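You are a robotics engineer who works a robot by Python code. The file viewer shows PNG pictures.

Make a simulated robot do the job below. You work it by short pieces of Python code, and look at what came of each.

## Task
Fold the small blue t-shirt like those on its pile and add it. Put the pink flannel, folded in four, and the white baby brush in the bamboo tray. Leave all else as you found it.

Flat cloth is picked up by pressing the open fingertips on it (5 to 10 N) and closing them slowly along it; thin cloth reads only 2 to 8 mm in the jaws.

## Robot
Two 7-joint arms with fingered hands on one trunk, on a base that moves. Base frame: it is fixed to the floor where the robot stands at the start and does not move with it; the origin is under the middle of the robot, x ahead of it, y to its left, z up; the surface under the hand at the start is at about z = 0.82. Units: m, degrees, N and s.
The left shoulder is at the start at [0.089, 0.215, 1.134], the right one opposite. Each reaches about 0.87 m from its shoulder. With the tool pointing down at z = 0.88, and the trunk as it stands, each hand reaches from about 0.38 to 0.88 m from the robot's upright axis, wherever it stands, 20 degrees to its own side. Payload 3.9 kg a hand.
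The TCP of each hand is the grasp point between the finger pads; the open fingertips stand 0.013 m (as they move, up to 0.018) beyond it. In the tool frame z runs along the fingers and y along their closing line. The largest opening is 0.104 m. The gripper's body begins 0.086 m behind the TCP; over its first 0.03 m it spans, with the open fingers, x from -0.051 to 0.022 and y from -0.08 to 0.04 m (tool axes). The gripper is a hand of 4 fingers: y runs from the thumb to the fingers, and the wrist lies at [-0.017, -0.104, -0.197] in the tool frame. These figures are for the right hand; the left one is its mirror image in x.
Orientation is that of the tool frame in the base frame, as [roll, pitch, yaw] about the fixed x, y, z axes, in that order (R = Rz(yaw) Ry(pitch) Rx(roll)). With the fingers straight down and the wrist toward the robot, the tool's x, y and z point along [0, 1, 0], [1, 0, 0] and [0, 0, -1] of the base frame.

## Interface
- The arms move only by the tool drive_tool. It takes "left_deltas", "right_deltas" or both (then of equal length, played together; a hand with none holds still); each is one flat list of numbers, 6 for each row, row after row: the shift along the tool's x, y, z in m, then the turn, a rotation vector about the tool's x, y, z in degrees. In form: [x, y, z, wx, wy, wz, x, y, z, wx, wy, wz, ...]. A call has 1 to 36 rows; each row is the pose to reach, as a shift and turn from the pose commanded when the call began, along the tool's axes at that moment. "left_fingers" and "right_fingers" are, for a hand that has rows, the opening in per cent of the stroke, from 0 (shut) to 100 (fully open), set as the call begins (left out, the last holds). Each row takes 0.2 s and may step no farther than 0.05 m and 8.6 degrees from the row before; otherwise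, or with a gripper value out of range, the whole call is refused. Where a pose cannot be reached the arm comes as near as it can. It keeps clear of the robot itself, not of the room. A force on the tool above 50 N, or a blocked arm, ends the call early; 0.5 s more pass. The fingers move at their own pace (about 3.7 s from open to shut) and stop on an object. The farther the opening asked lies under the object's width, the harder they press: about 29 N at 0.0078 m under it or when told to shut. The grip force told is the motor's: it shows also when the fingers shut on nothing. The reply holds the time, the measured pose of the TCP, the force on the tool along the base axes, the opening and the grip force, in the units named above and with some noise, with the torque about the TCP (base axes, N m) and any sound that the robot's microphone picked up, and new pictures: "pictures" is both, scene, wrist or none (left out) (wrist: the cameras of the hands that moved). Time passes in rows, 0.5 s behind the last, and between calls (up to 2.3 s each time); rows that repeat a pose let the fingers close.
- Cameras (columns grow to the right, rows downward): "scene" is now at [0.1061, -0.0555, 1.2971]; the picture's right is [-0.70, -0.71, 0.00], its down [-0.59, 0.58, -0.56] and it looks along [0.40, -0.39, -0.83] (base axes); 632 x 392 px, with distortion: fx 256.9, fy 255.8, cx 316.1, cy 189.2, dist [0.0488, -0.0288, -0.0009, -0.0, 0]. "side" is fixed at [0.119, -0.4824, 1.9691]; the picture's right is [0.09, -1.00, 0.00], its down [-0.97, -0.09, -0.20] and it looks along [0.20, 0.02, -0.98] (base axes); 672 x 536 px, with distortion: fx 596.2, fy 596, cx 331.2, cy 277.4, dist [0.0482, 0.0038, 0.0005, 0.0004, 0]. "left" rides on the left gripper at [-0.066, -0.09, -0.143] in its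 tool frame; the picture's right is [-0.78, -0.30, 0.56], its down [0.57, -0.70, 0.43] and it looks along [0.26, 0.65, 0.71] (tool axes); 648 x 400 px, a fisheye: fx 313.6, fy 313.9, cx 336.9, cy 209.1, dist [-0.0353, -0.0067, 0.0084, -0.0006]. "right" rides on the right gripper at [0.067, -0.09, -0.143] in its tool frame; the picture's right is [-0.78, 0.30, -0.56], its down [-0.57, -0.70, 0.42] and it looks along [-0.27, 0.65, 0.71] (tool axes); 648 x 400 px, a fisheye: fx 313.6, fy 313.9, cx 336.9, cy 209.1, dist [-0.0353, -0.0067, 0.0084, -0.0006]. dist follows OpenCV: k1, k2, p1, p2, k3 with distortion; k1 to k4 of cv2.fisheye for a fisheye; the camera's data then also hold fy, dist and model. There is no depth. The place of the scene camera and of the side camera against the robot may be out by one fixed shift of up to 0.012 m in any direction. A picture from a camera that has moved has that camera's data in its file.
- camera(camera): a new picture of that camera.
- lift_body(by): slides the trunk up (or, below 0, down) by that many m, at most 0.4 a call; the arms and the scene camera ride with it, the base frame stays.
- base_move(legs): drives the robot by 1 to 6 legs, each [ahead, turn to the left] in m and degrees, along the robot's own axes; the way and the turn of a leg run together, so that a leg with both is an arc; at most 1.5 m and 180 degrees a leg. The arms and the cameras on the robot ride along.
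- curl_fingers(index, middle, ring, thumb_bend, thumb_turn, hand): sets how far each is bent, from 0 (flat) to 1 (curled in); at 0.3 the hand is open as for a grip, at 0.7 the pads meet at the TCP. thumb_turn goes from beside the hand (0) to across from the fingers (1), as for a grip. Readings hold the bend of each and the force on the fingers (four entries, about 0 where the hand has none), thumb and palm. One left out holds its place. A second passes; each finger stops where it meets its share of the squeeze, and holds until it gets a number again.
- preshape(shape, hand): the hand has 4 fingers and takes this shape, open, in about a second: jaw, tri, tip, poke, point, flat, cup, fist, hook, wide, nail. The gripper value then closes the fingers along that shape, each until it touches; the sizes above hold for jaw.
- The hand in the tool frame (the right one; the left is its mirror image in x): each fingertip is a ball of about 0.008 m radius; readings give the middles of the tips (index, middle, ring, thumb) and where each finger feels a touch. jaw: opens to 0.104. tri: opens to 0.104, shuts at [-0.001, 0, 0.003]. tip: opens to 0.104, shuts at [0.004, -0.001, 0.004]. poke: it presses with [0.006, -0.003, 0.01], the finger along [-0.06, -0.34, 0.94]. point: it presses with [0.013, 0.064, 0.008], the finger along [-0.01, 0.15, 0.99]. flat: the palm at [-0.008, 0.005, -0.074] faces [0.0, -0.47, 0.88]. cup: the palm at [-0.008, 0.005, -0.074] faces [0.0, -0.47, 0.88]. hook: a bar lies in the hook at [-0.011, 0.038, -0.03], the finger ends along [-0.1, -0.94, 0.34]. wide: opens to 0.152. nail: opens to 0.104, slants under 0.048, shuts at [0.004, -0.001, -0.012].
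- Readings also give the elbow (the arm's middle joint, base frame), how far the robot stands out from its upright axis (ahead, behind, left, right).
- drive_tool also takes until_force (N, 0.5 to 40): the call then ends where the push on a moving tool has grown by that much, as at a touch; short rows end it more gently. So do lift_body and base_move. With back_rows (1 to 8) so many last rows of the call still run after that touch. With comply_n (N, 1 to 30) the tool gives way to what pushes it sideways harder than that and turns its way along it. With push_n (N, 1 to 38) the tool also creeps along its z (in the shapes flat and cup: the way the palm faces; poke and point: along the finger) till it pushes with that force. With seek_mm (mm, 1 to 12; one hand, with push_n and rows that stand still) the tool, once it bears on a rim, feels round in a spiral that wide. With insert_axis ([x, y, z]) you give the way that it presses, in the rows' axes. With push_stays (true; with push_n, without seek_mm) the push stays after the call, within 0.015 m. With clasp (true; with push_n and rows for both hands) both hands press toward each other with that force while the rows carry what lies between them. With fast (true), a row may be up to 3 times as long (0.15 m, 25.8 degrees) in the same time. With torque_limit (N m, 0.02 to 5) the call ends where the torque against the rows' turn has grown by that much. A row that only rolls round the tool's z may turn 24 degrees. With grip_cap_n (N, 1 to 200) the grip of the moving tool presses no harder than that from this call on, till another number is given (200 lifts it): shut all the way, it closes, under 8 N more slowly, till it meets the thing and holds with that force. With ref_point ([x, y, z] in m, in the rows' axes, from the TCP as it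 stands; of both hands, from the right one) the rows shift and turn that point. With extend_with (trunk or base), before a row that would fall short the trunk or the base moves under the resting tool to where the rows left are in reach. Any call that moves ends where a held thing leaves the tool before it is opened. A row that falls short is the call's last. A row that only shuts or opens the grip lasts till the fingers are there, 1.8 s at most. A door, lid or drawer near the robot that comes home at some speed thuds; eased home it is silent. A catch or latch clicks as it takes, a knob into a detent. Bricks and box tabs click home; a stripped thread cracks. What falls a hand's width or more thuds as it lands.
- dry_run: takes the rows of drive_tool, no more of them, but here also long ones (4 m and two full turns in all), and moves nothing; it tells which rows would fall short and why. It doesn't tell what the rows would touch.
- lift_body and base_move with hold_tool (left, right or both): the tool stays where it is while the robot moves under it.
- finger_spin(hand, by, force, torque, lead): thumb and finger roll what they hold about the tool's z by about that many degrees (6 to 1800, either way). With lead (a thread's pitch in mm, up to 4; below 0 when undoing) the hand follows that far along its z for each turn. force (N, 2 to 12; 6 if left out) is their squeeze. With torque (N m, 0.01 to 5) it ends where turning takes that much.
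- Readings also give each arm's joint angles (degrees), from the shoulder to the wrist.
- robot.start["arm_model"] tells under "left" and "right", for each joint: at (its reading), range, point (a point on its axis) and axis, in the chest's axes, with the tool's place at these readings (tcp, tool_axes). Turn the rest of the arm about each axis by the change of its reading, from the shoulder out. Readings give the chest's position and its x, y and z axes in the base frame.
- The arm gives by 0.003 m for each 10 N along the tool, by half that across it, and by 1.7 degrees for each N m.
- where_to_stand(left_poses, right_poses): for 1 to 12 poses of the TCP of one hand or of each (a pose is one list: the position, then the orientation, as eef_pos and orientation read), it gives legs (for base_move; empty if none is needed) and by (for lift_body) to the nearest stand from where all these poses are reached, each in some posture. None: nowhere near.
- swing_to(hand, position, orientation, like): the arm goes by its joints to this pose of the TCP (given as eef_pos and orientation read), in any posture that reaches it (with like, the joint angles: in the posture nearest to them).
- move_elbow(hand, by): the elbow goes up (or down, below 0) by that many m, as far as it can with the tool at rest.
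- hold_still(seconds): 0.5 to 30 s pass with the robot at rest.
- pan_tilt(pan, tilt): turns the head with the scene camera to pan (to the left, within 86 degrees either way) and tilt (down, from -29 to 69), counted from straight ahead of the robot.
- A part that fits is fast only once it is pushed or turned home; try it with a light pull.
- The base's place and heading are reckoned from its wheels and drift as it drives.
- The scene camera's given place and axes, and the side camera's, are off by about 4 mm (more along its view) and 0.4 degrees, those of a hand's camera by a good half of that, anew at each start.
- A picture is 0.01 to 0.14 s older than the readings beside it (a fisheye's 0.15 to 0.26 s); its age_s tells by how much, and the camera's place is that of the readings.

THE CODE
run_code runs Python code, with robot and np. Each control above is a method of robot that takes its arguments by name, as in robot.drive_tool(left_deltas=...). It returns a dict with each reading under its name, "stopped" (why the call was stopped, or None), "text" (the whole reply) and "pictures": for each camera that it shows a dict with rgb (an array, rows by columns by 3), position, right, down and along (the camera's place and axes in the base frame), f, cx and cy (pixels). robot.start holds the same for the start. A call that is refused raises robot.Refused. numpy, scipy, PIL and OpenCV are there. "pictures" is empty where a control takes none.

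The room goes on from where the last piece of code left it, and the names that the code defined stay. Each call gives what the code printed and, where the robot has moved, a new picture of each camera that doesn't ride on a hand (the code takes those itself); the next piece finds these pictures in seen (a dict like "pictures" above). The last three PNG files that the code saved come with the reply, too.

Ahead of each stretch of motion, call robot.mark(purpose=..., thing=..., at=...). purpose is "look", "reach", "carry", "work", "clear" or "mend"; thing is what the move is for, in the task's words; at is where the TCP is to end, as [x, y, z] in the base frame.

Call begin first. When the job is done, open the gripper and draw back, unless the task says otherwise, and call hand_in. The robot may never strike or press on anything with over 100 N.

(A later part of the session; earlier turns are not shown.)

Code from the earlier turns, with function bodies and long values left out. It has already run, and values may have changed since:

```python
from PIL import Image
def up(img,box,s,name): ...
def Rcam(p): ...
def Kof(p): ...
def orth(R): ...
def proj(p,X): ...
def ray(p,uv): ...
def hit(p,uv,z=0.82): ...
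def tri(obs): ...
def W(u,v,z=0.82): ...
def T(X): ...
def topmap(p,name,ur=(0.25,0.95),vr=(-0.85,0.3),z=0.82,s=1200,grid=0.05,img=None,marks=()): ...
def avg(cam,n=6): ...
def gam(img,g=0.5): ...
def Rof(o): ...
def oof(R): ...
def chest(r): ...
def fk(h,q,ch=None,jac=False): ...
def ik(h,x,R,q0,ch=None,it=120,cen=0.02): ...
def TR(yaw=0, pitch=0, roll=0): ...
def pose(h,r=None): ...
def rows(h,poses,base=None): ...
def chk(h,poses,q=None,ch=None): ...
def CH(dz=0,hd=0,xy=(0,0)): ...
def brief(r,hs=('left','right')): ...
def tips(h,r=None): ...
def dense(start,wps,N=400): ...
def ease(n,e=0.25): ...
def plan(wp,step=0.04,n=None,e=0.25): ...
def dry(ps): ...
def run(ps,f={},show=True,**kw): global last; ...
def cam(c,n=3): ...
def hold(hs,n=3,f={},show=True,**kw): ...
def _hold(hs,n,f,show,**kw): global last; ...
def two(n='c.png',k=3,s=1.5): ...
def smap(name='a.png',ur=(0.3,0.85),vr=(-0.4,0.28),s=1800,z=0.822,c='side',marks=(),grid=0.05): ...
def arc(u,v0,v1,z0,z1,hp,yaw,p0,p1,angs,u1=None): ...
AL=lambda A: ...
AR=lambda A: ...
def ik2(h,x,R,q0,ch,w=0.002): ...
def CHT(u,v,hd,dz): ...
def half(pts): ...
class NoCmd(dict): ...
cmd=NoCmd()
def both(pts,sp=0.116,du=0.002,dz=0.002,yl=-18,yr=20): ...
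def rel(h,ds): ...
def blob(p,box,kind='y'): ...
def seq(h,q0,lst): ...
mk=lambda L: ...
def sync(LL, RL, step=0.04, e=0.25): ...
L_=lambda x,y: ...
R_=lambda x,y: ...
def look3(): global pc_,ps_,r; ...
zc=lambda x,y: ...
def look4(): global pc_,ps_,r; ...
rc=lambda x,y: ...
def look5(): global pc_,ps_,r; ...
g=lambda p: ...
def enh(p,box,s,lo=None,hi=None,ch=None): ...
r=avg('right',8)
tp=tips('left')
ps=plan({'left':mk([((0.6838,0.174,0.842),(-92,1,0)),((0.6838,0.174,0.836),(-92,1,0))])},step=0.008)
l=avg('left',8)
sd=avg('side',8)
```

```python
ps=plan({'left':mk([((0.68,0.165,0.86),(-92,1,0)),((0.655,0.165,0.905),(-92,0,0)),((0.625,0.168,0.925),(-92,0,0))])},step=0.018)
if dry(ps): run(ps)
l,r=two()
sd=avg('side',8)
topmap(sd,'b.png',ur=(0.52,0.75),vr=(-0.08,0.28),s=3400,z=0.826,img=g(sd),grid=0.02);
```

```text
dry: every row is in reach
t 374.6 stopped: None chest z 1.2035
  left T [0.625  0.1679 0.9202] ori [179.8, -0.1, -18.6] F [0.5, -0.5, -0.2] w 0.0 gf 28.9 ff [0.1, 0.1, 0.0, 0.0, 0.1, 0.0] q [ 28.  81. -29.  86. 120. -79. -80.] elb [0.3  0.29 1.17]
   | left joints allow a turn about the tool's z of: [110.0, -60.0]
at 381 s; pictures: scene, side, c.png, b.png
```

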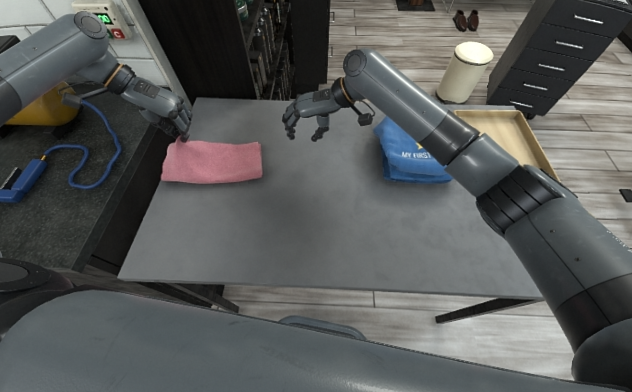

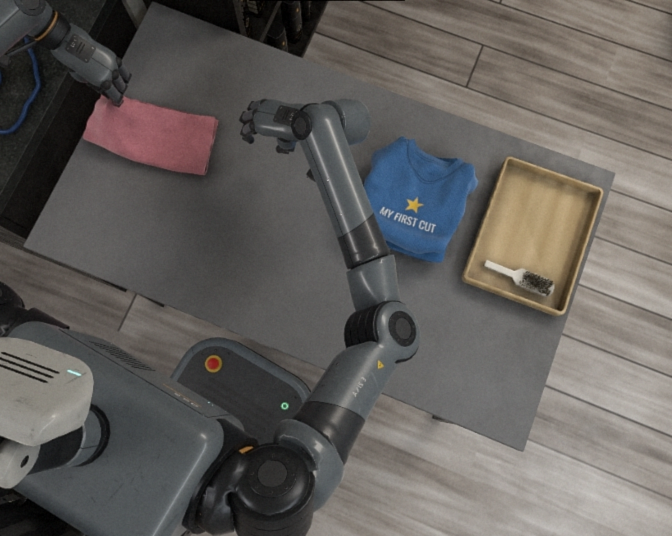

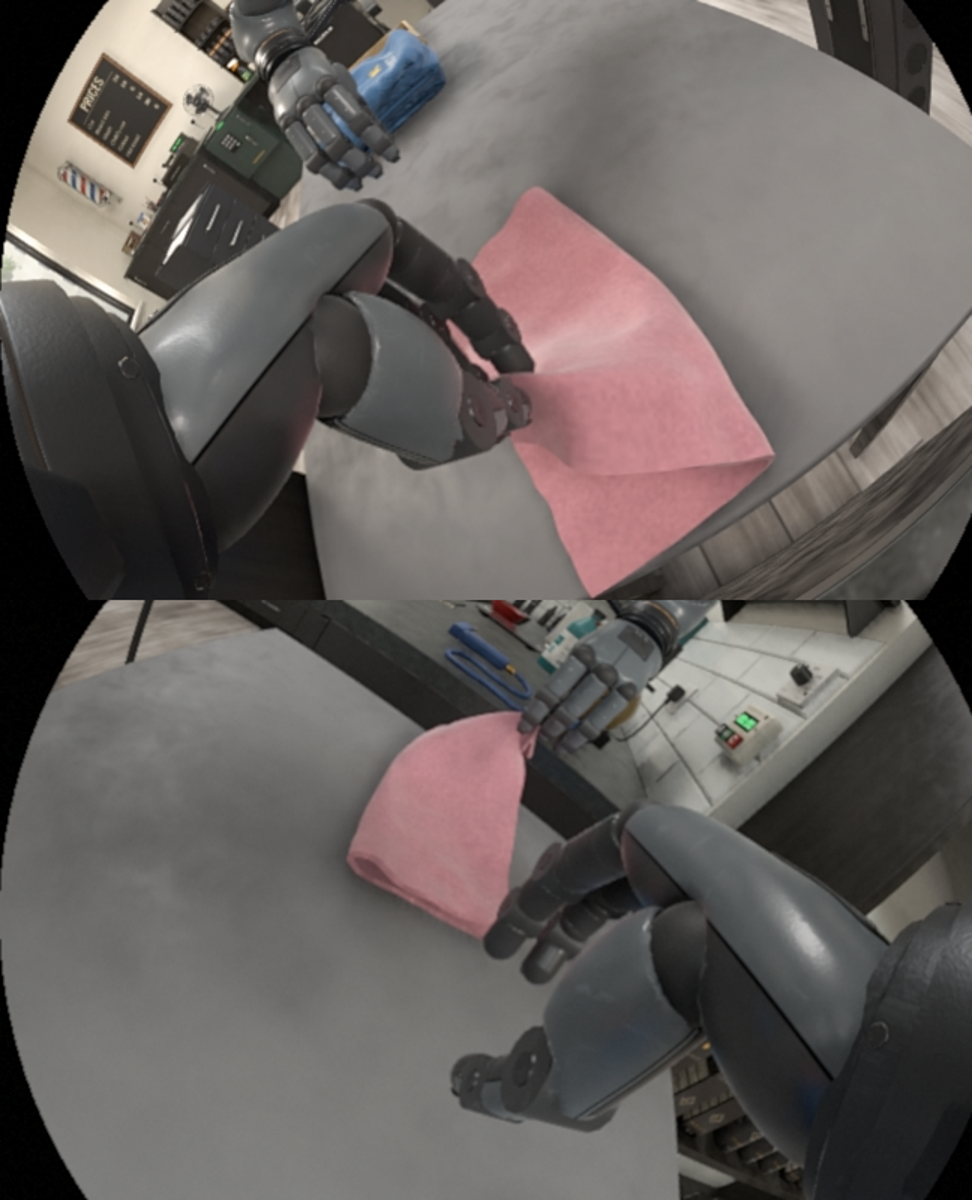

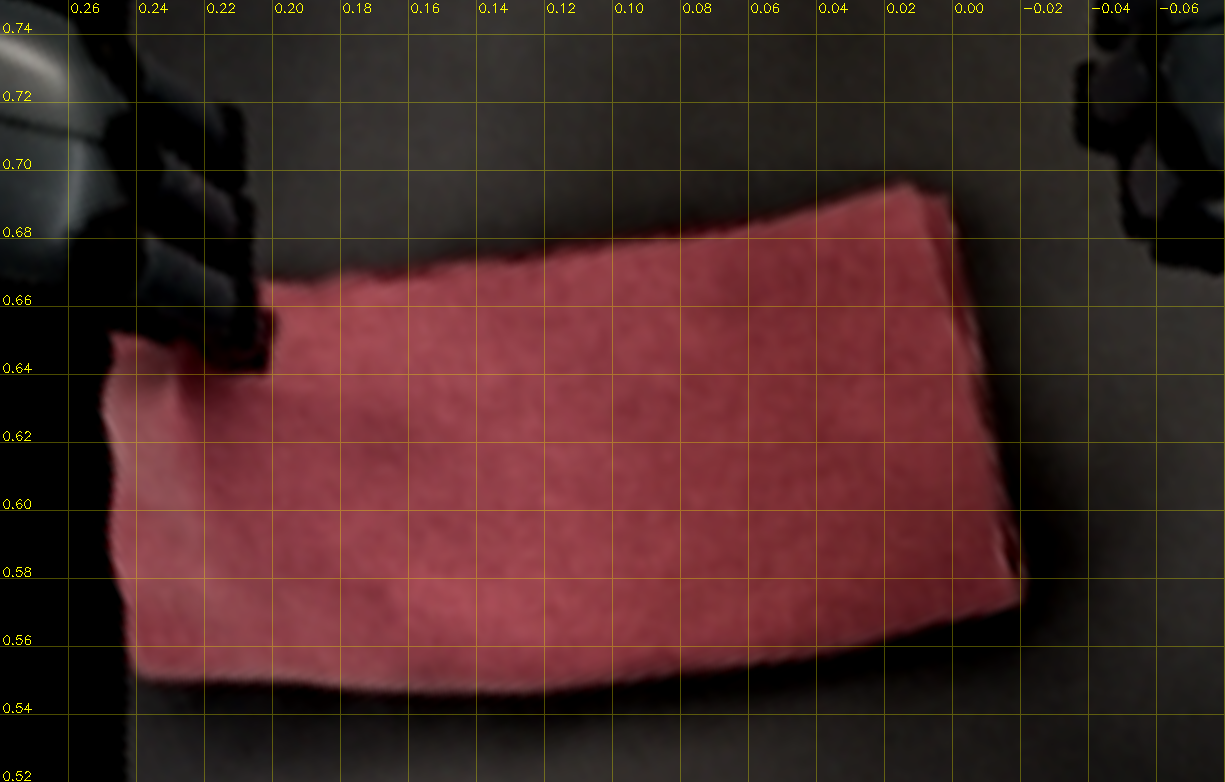

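```python
l=avg('left',8);tp=tips('left');print(tp.round(4))
topmap(l,'a.png',ur=(0.53,0.73),vr=(0.06,0.27),s=5500,z=0.823,img=g(l),grid=0.01,marks=tp);
r=avg('right',10);enh(r,(220,130,360,240),9).save('b.png')
```

```text
[[0.6162 0.1542 0.917 ]
 [0.6353 0.171  0.9201]
 [0.655  0.1652 0.9203]
 [0.6251 0.1689 0.919 ]]
at 383 s; pictures: a.png, b.png
```

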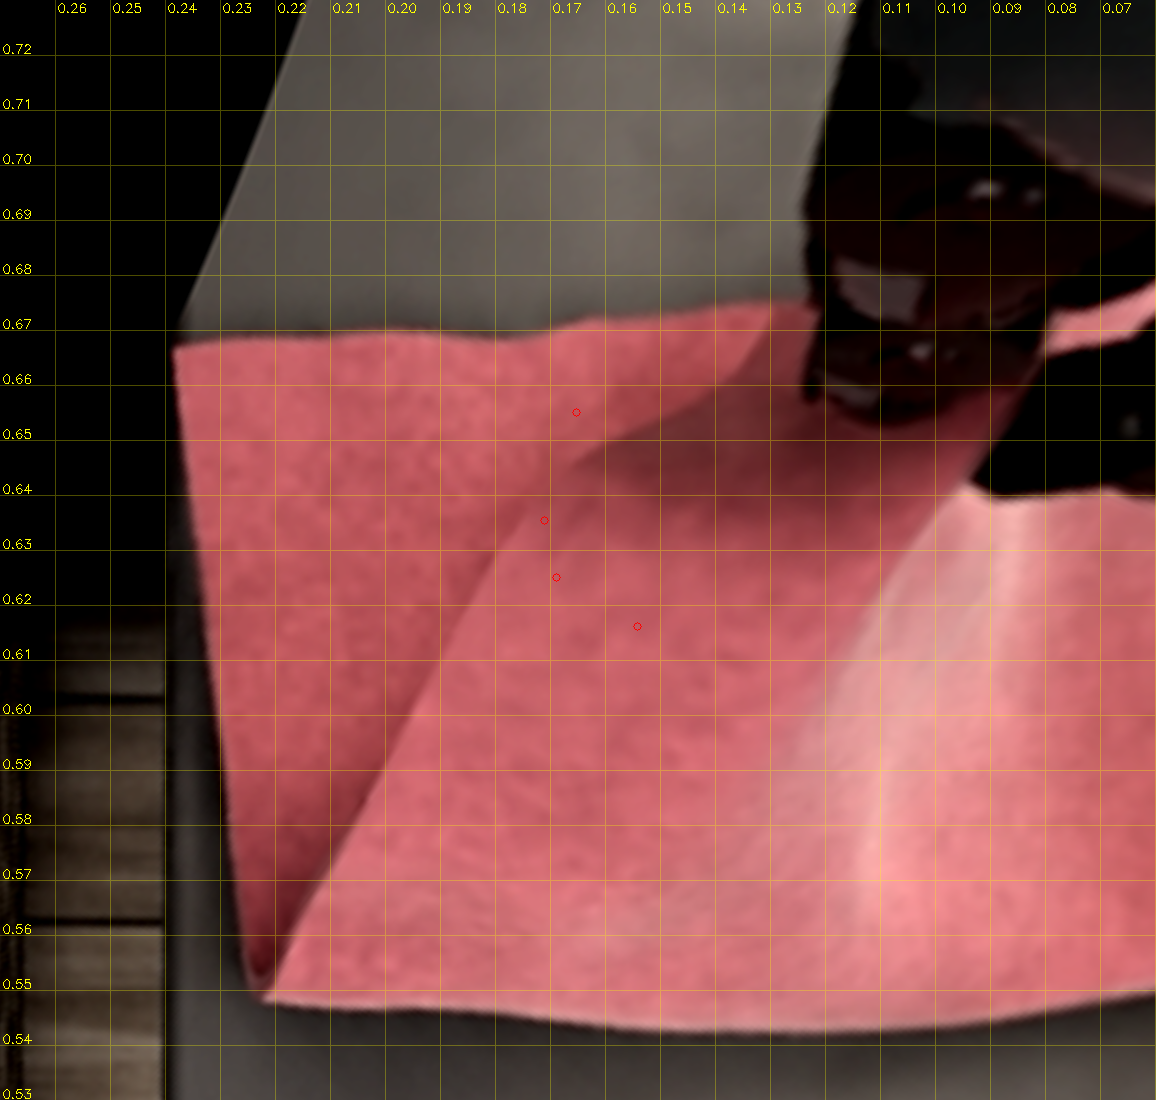

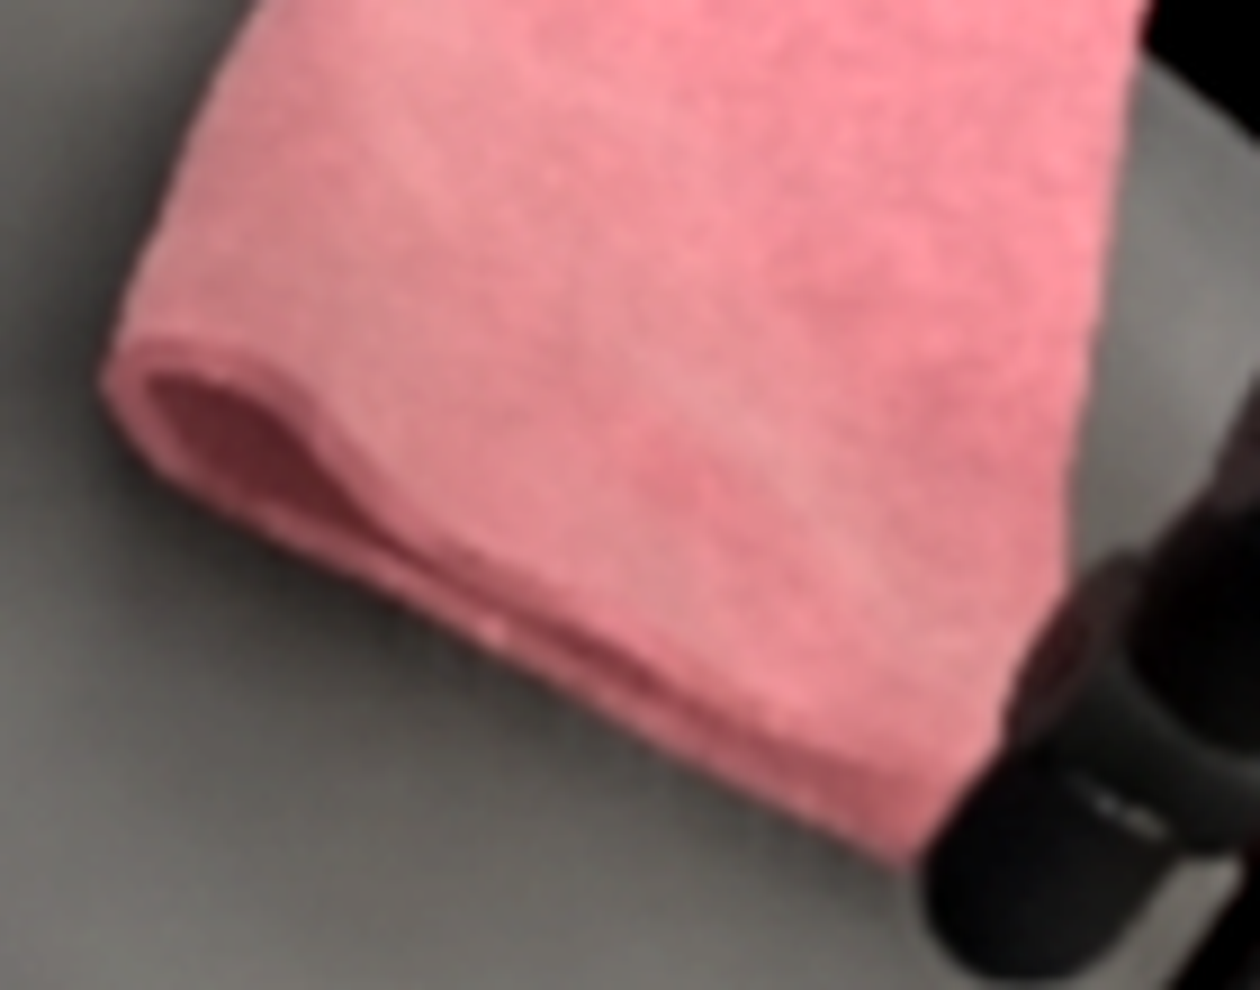

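```python
robot.mark(purpose="work",thing="pink flannel",at=W(0.661,0.193,0.839).tolist())
ps=plan({'left':mk([((0.647,0.177,0.895),(-89,0,0)),((0.66,0.193,0.862),(-85,0,0)),((0.661,0.193,0.839),(-84,0.5,0))])},step=0.016)
if dry(ps): run(ps)
l=avg('left',6);enh(l,(250,140,560,380),4).save('a.png')
sd=avg('side',8)
topmap(sd,'b.png',ur=(0.52,0.75),vr=(-0.08,0.28),s=3400,z=0.826,img=g(sd),grid=0.02);
topmap(l,'c.png',ur=(0.53,0.73),vr=(0.06,0.27),s=5500,z=0.825,img=g(l),grid=0.01,marks=tips('left'));
```

```text
dry: every row is in reach
t 385.1 stopped: None chest z 1.2035
  left T [0.6613 0.1933 0.84  ] ori [179.7, 0.2, -10.8] F [0.1, 0.1, 2.9] w 0.0 gf 28.5 ff [0.0, 0.0, 0.0, 0.0, 0.0, 0.1] q [ 31.  68. -32.  67. 113. -77. -85.] elb [0.33 0.26 1.12]
   | left joints allow a turn about the tool's z of: [100.0, -50.0]
at 385 s; pictures: scene, side, a.png, b.png, c.png
```

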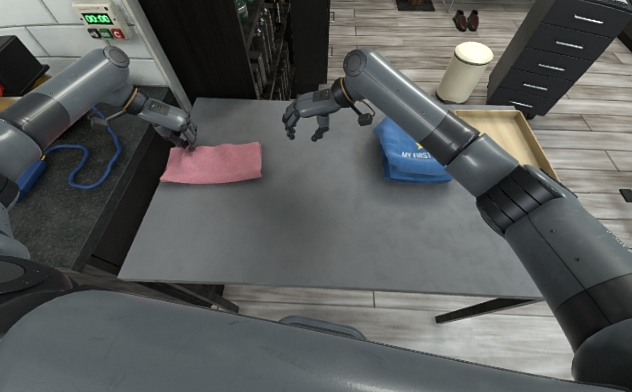

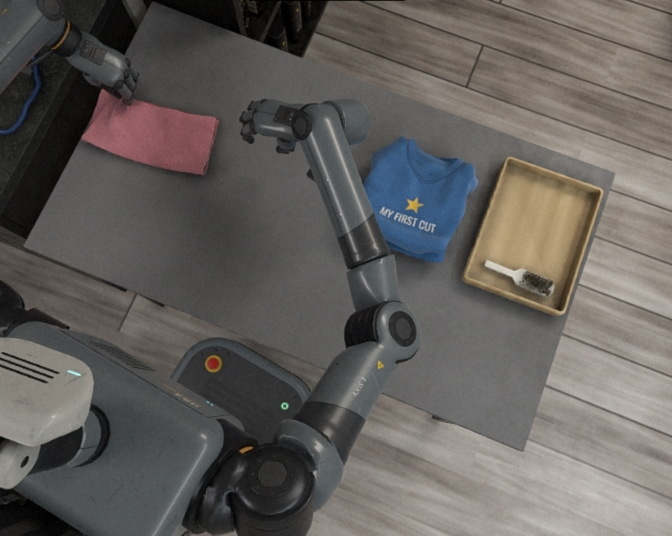

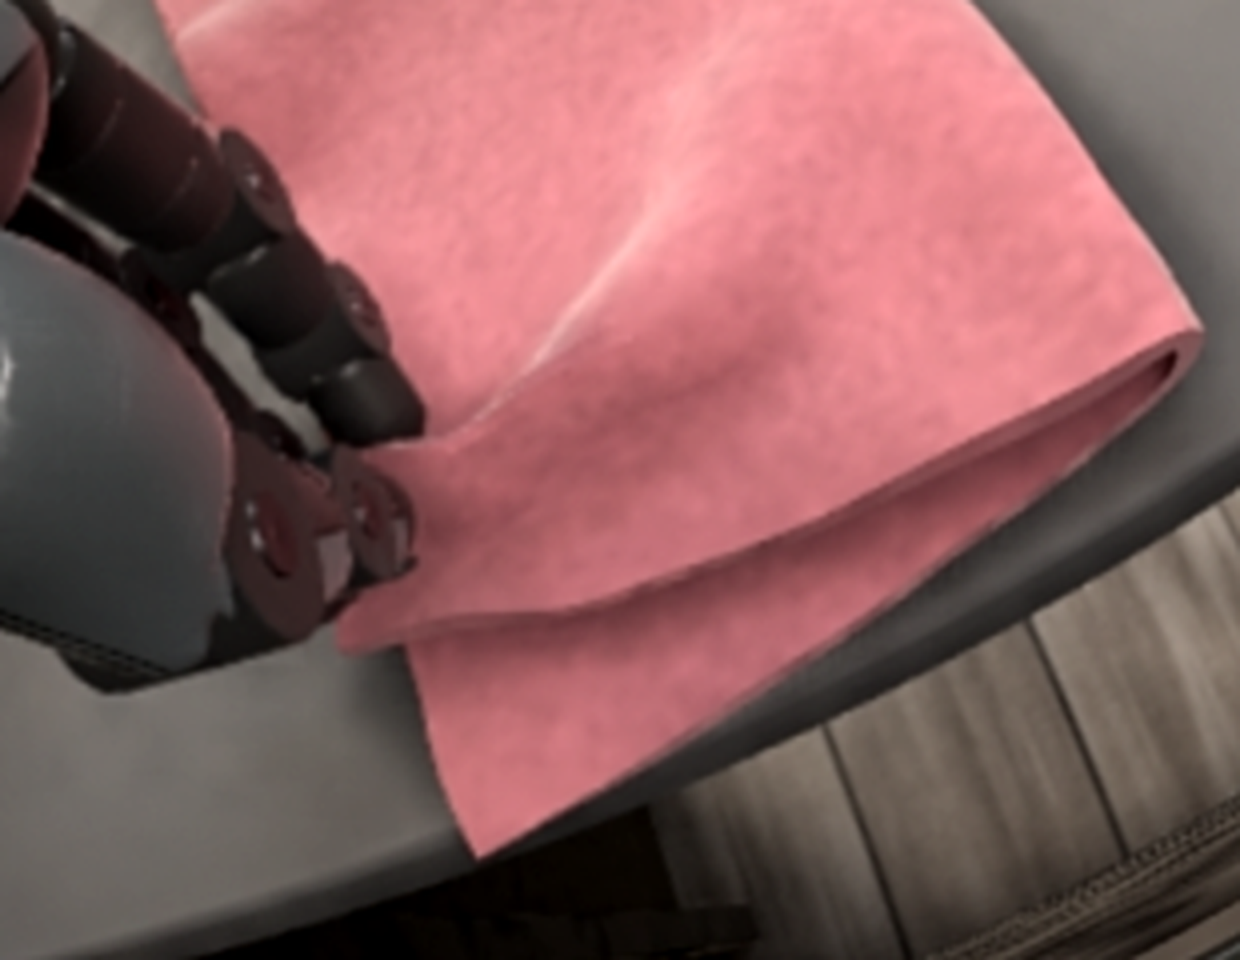

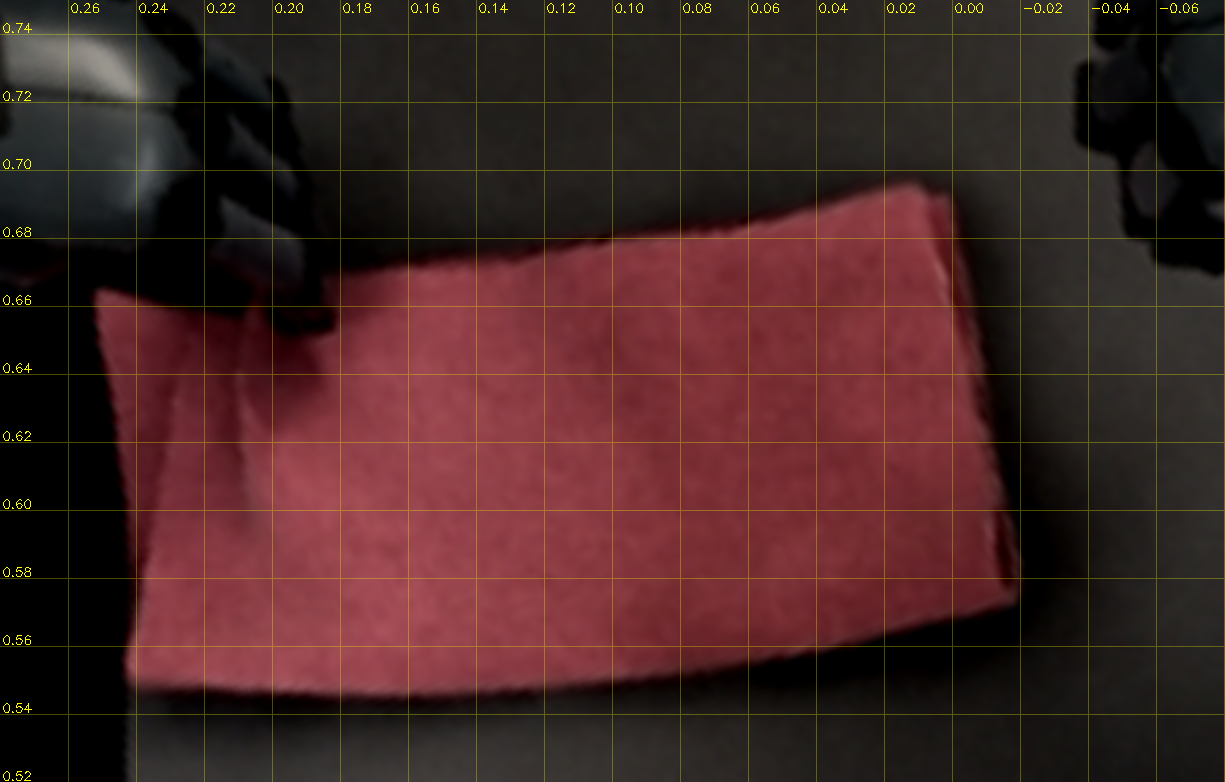

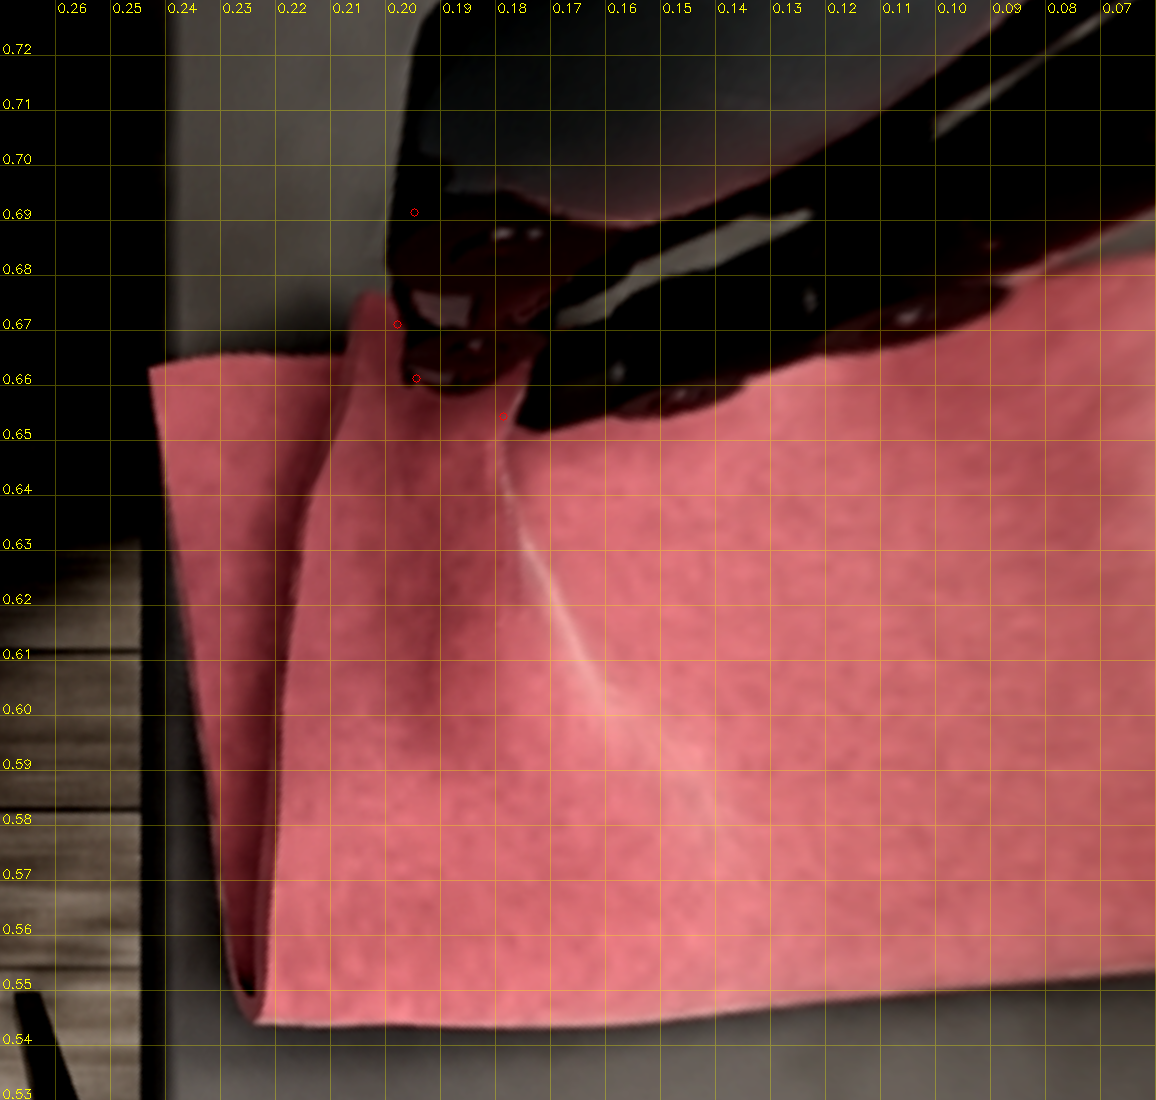

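```python
run({'left':rel('left',[(-0.0005*k,0.0016*k,0) for k in range(1,8)]+[(-0.0035,0.0112,0)]*1)},{'left':34},push_n=3)
print(tips('left').round(3))
robot.mark(purpose="clear",thing="pink flannel",at=W(0.53,0.12,1.03).tolist())
x=T(pose('left')[0])
ps=plan({'left':mk([((x[0],x[1],0.865),(-84,0,0)),((0.62,0.185,0.93),(-72,0,0)),((0.53,0.12,1.03),(-45,0,0))])},step=0.04)
if dry(ps): run(ps)
l=avg('left',6);Image.fromarray(gam(l['rgb'],0.8)).resize((1296,800),Image.BICUBIC).save('a.png')
sd=avg('side',8)
topmap(sd,'b.png',ur=(0.52,0.75),vr=(-0.08,0.28),s=3400,z=0.826,img=g(sd),grid=0.02);
topmap(l,'c.png',ur=(0.52,0.75),vr=(-0.08,0.28),s=3400,z=0.826,img=g(l),grid=0.02);
```

```text
t 387.2 stopped: None chest z 1.2034
  left T [0.6578 0.2044 0.8398] ori [179.7, 0.2, -10.8] F [0.0, -0.8, 0.7] w 0.0223 gf 3.8 ff [0.0, 0.0, 0.1, 0.0, 0.1, 0.0] q [ 31.  69. -32.  66. 113. -78. -86.] elb [0.33 0.26 1.13]
   | left joints allow a turn about the tool's z of: [100.0, -50.0]
[[0.651 0.188 0.837]
 [0.671 0.183 0.837]
 [0.691 0.19  0.84 ]
 [0.657 0.211 0.84 ]]
dry: every row is in reach
t 389.8 stopped: None chest z 1.204
  left T [0.5286 0.1197 1.0292] ori [-179.9, -0.3, 28.3] F [0.3, 0.0, -0.2] w 0.0352 gf 0.0 ff [0.0, 0.0, 0.0, 0.1, 0.1, 0.0] q [ 23. 138. -36. 131. 155. -29. -46.] elb [0.17 0.24 1.41]
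   | left joints allow a turn about the tool's z of: [180.0, -10.0]
at 390 s; pictures: scene, side, a.png, b.png, c.png
```

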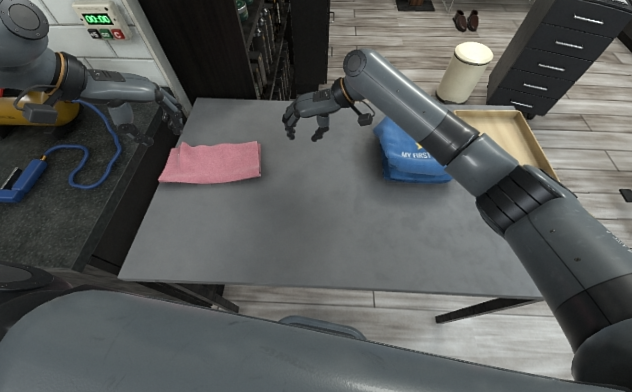

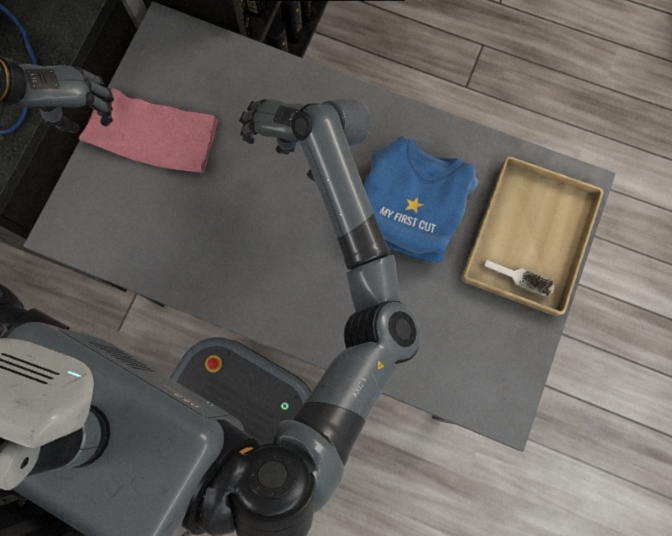

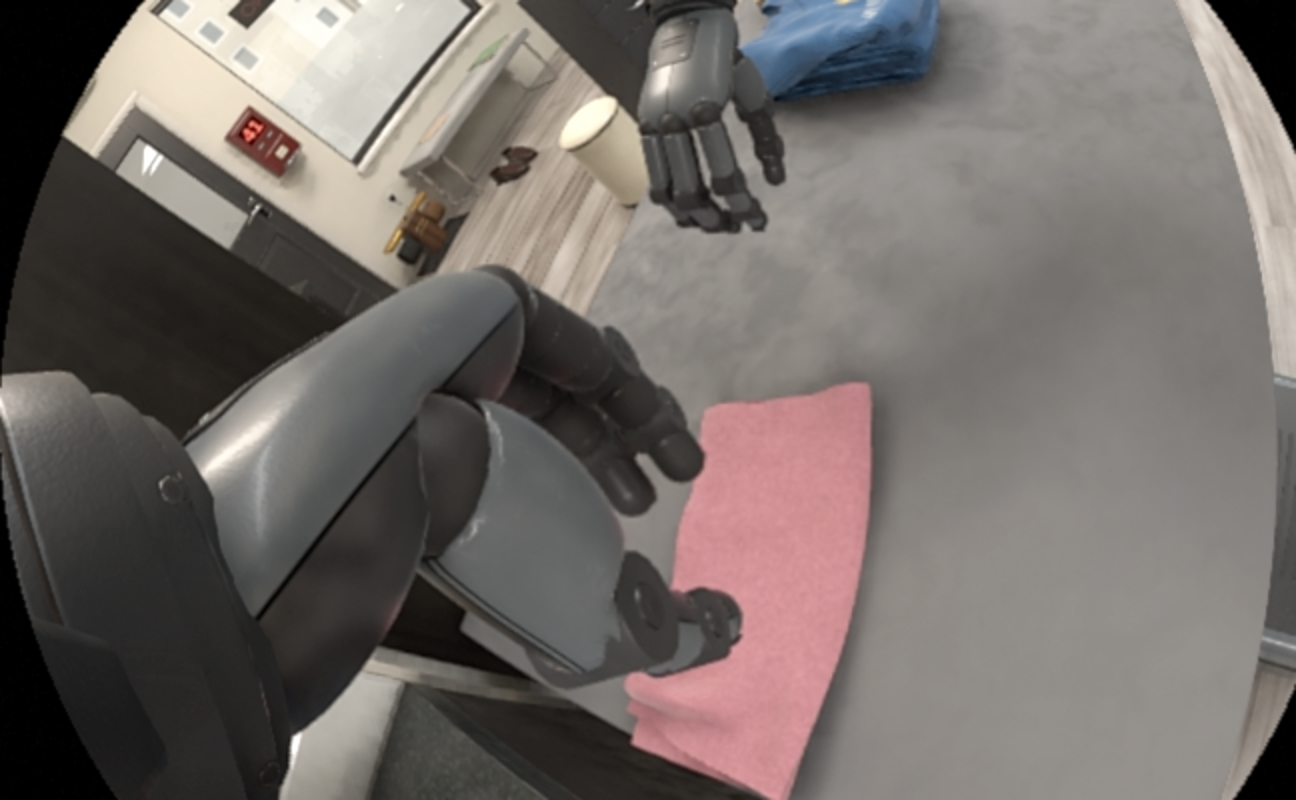

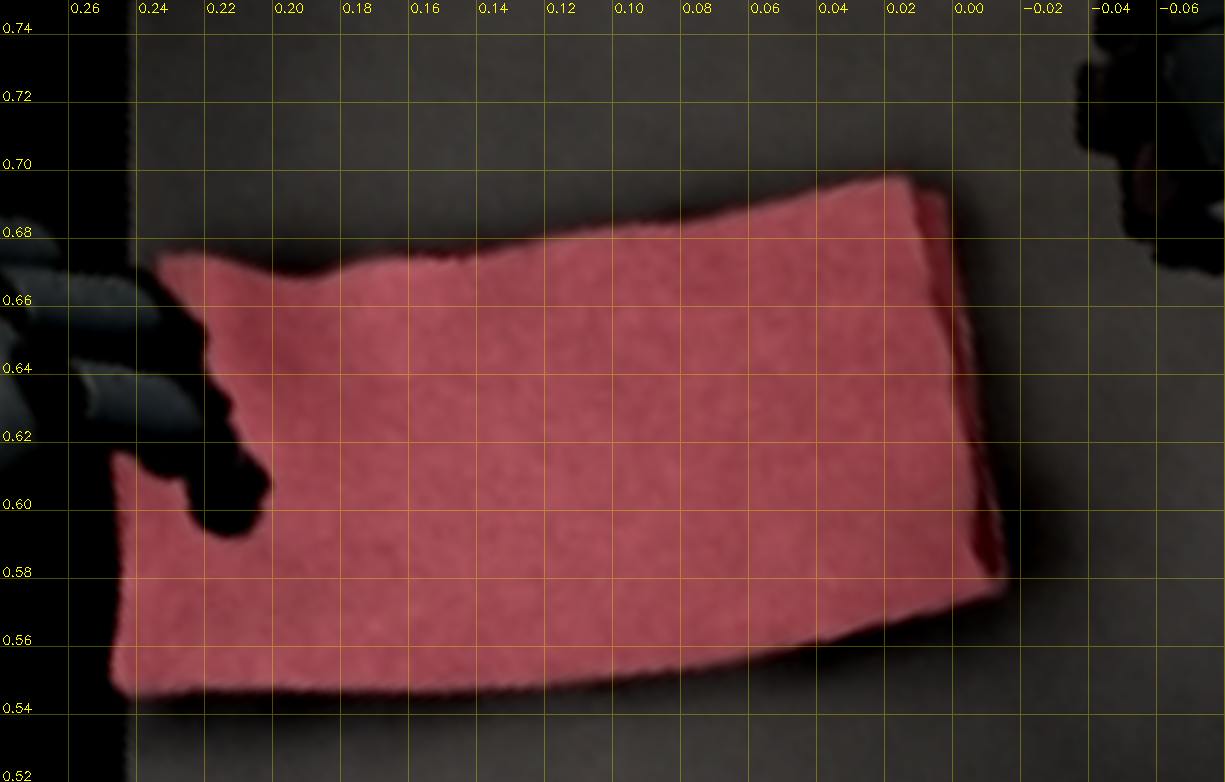

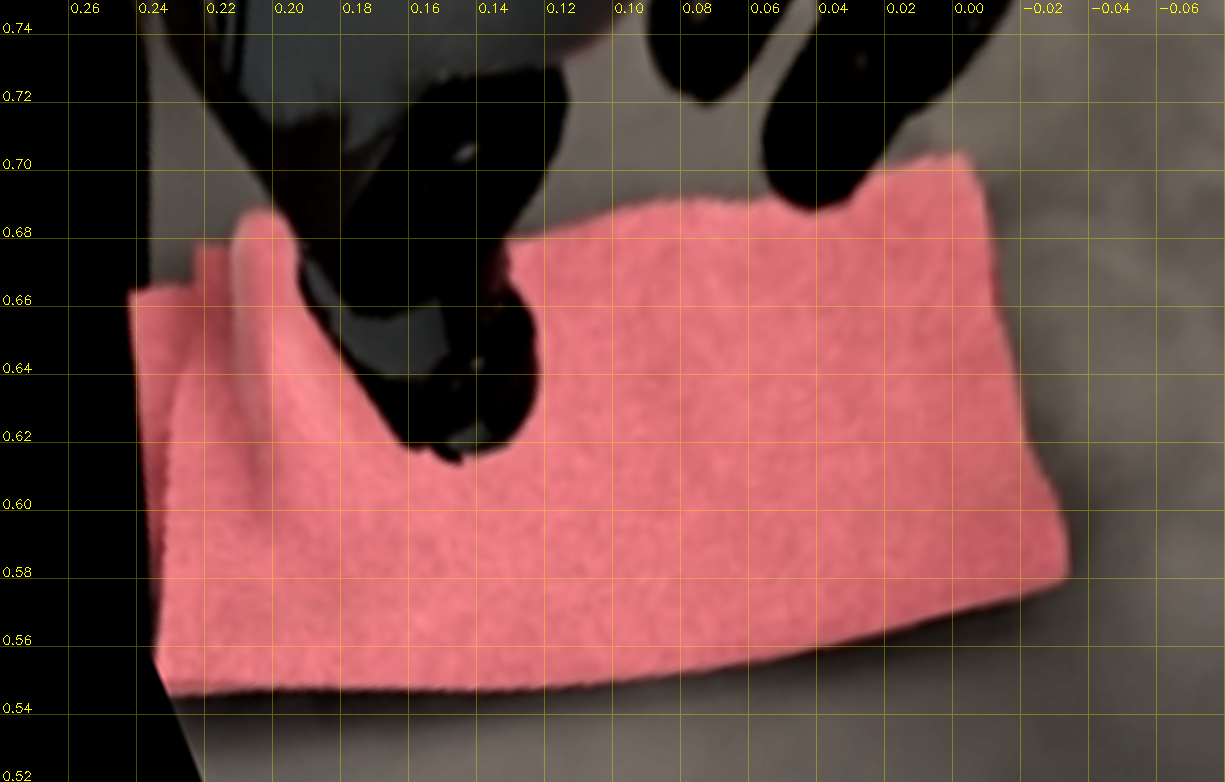

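```python
robot.mark(purpose="reach",thing="pink flannel",at=W(0.615,0.12,0.837).tolist())
last=robot.base_move(legs=[[0.0,20.0]]);cmd['left']=None;cmd['right']=None
brief(last);print(last['robot x, y, heading'])
r=avg('right',8);sd=avg('side',8)
topmap(sd,'a.png',ur=(0.48,0.78),vr=(-0.08,0.28),s=3400,z=0.826,img=g(sd),grid=0.02);
topmap(r,'b.png',ur=(0.48,0.78),vr=(-0.08,0.28),s=3400,z=0.826,img=g(r),grid=0.02,marks=tips('right'));
```

```text
t 391.7 stopped: None chest z 1.204
  left T [0.401  0.2594 1.0284] ori [-179.9, -0.2, 47.7] F [0.6, -0.2, -0.3] w 0.0352 gf 0.1 ff [0.0, 0.1, 0.0, 0.1, 0.1, 0.1] q [ 23. 138. -36. 131. 155. -29. -46.] elb [0.02 0.25 1.41]
  right T [0.6054 0.0607 0.9009] ori [165.9, 0.2, -177.1] F [-0.3, 0.5, -0.7] w 0.0416 gf 0.0 ff [0.0, 0.1, 0.1, 0.0, 0.1, 0.0] q [ 58.  18. -48.  71.  93. -64. -54.] elb [ 0.45 -0.35  1.08]
[0.0114, -0.1938, -4.8]
at 392 s; pictures: scene, side, a.png, b.png
```

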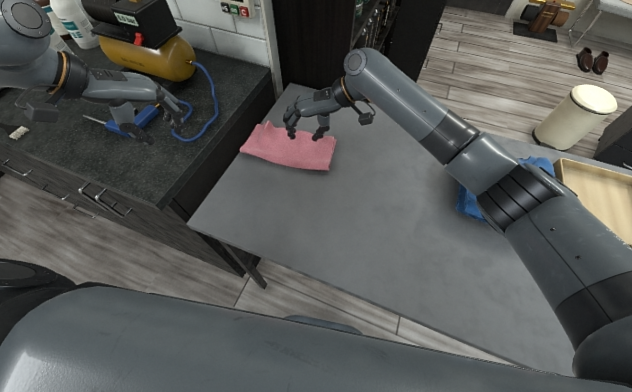

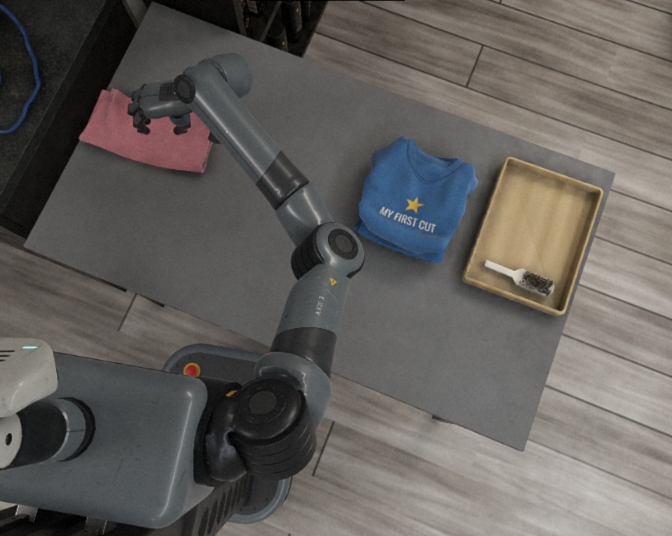

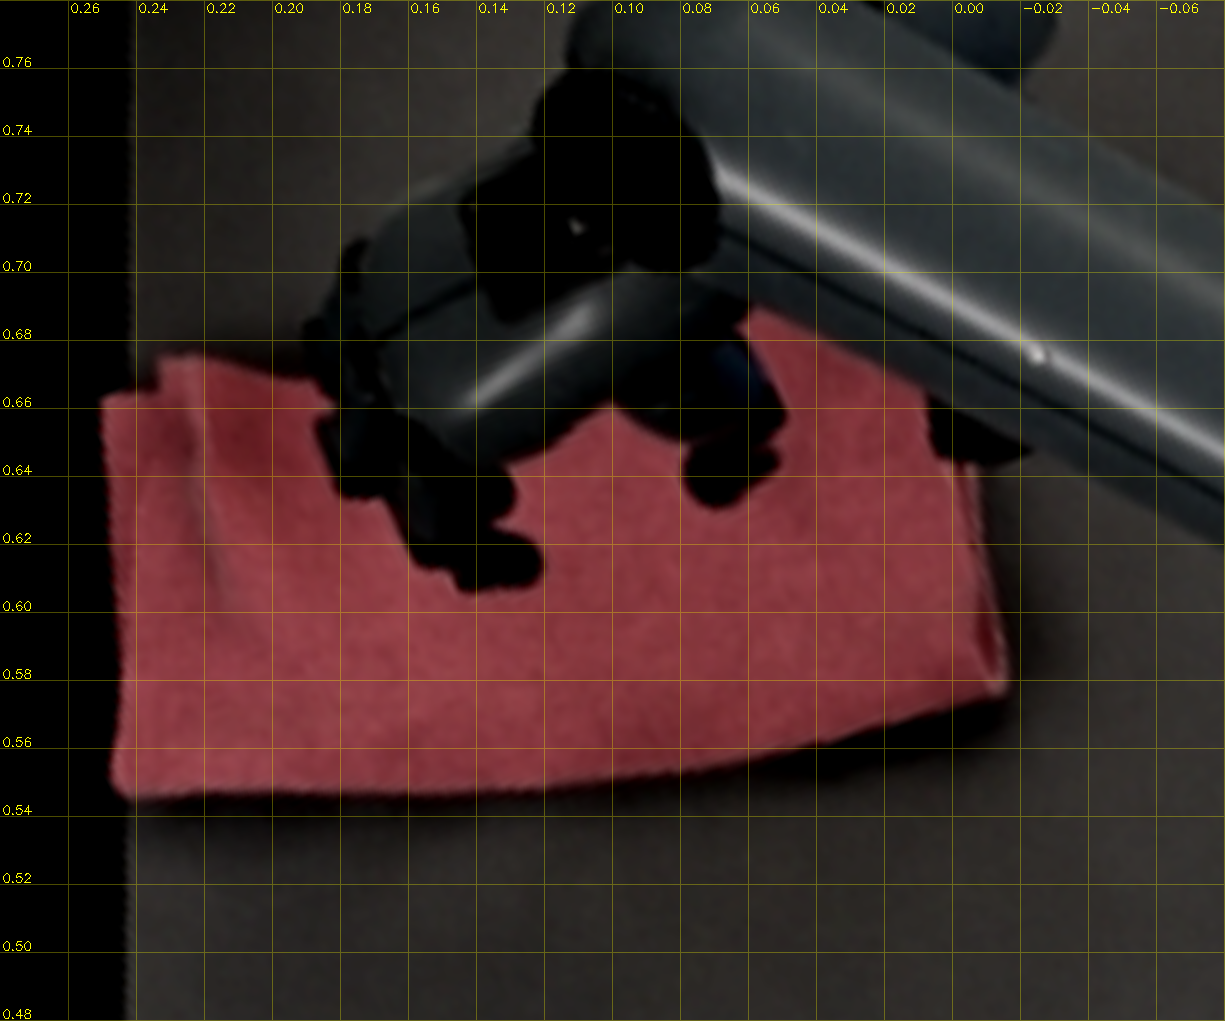

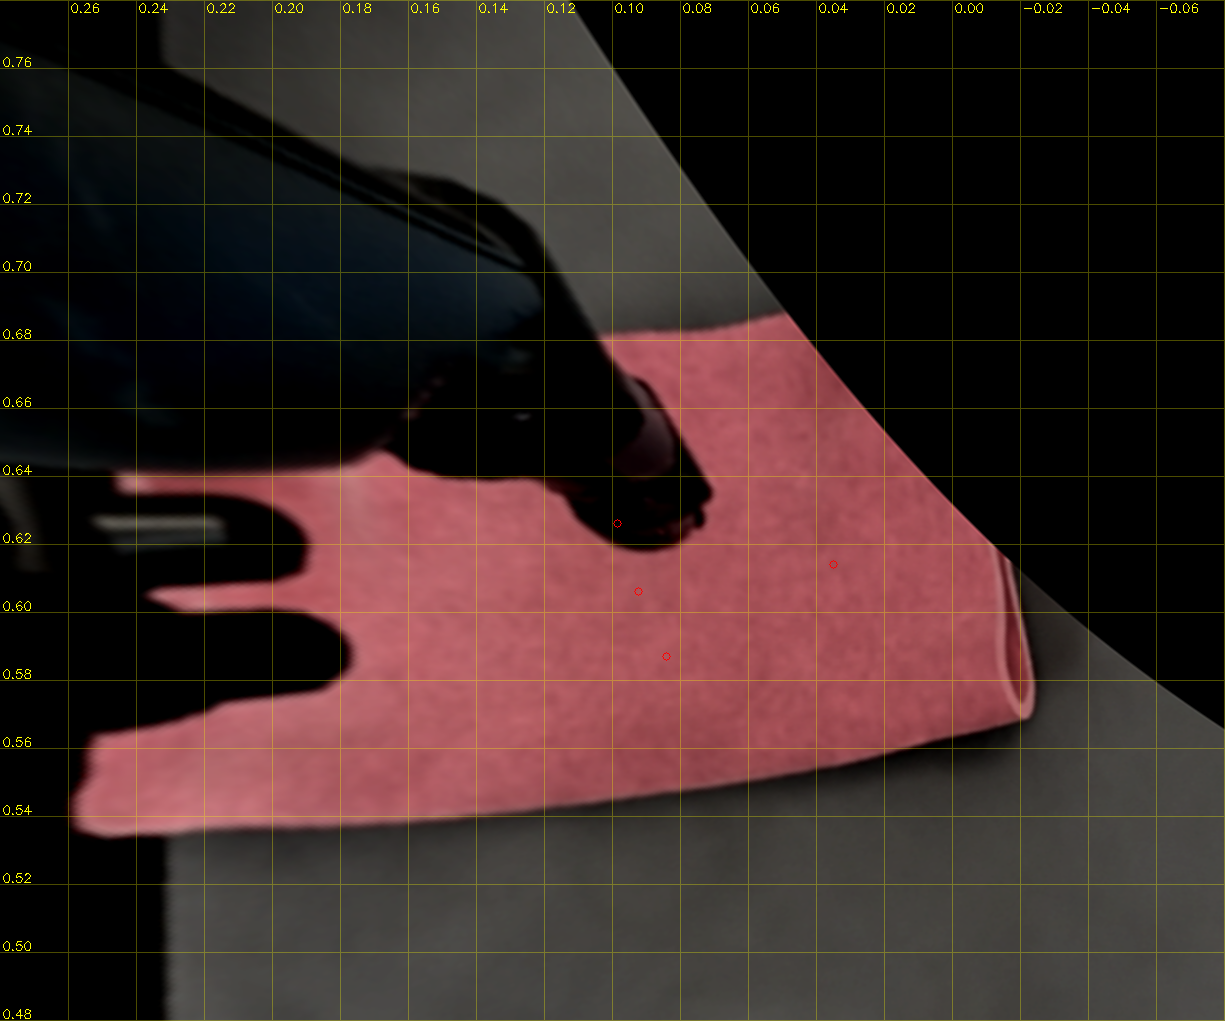

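```python
ps=plan({'right':mk([((0.61,0.10,0.878),(100,5,0)),((0.612,0.1185,0.856),(97,0.5,0))])},step=0.025)
if dry(ps): run(ps,{'right':48})
r=avg('right',8);print(tips('right').round(4))
topmap(r,'b.png',ur=(0.50,0.74),vr=(-0.06,0.28),s=3600,z=0.826,img=g(r),grid=0.02,marks=tips('right'));
l=avg('left',6);Image.fromarray(gam(l['rgb'],0.8)).resize((1296,800),Image.BICUBIC).save('a.png')
```

```text
dry: every row is in reach
t 393.4 stopped: None chest z 1.2041
  right T [0.6115 0.1185 0.8562] ori [179.2, -0.1, 170.1] F [-0.3, -0.3, 0.2] w 0.049 gf 0.1 ff [0.0, 0.1, 0.0, 0.0, 0.1, 0.0] q [ 66.   4. -58.  54.  78. -56. -35.] elb [ 0.44 -0.27  1.1 ]
   | right joints allow a turn about the tool's z of: [100.0, -10.0]
[[0.5985 0.1497 0.8523]
 [0.6188 0.1533 0.8527]
 [0.6394 0.1548 0.8572]
 [0.6157 0.0864 0.8531]]
at 393 s; pictures: scene, side, b.png, a.png
```

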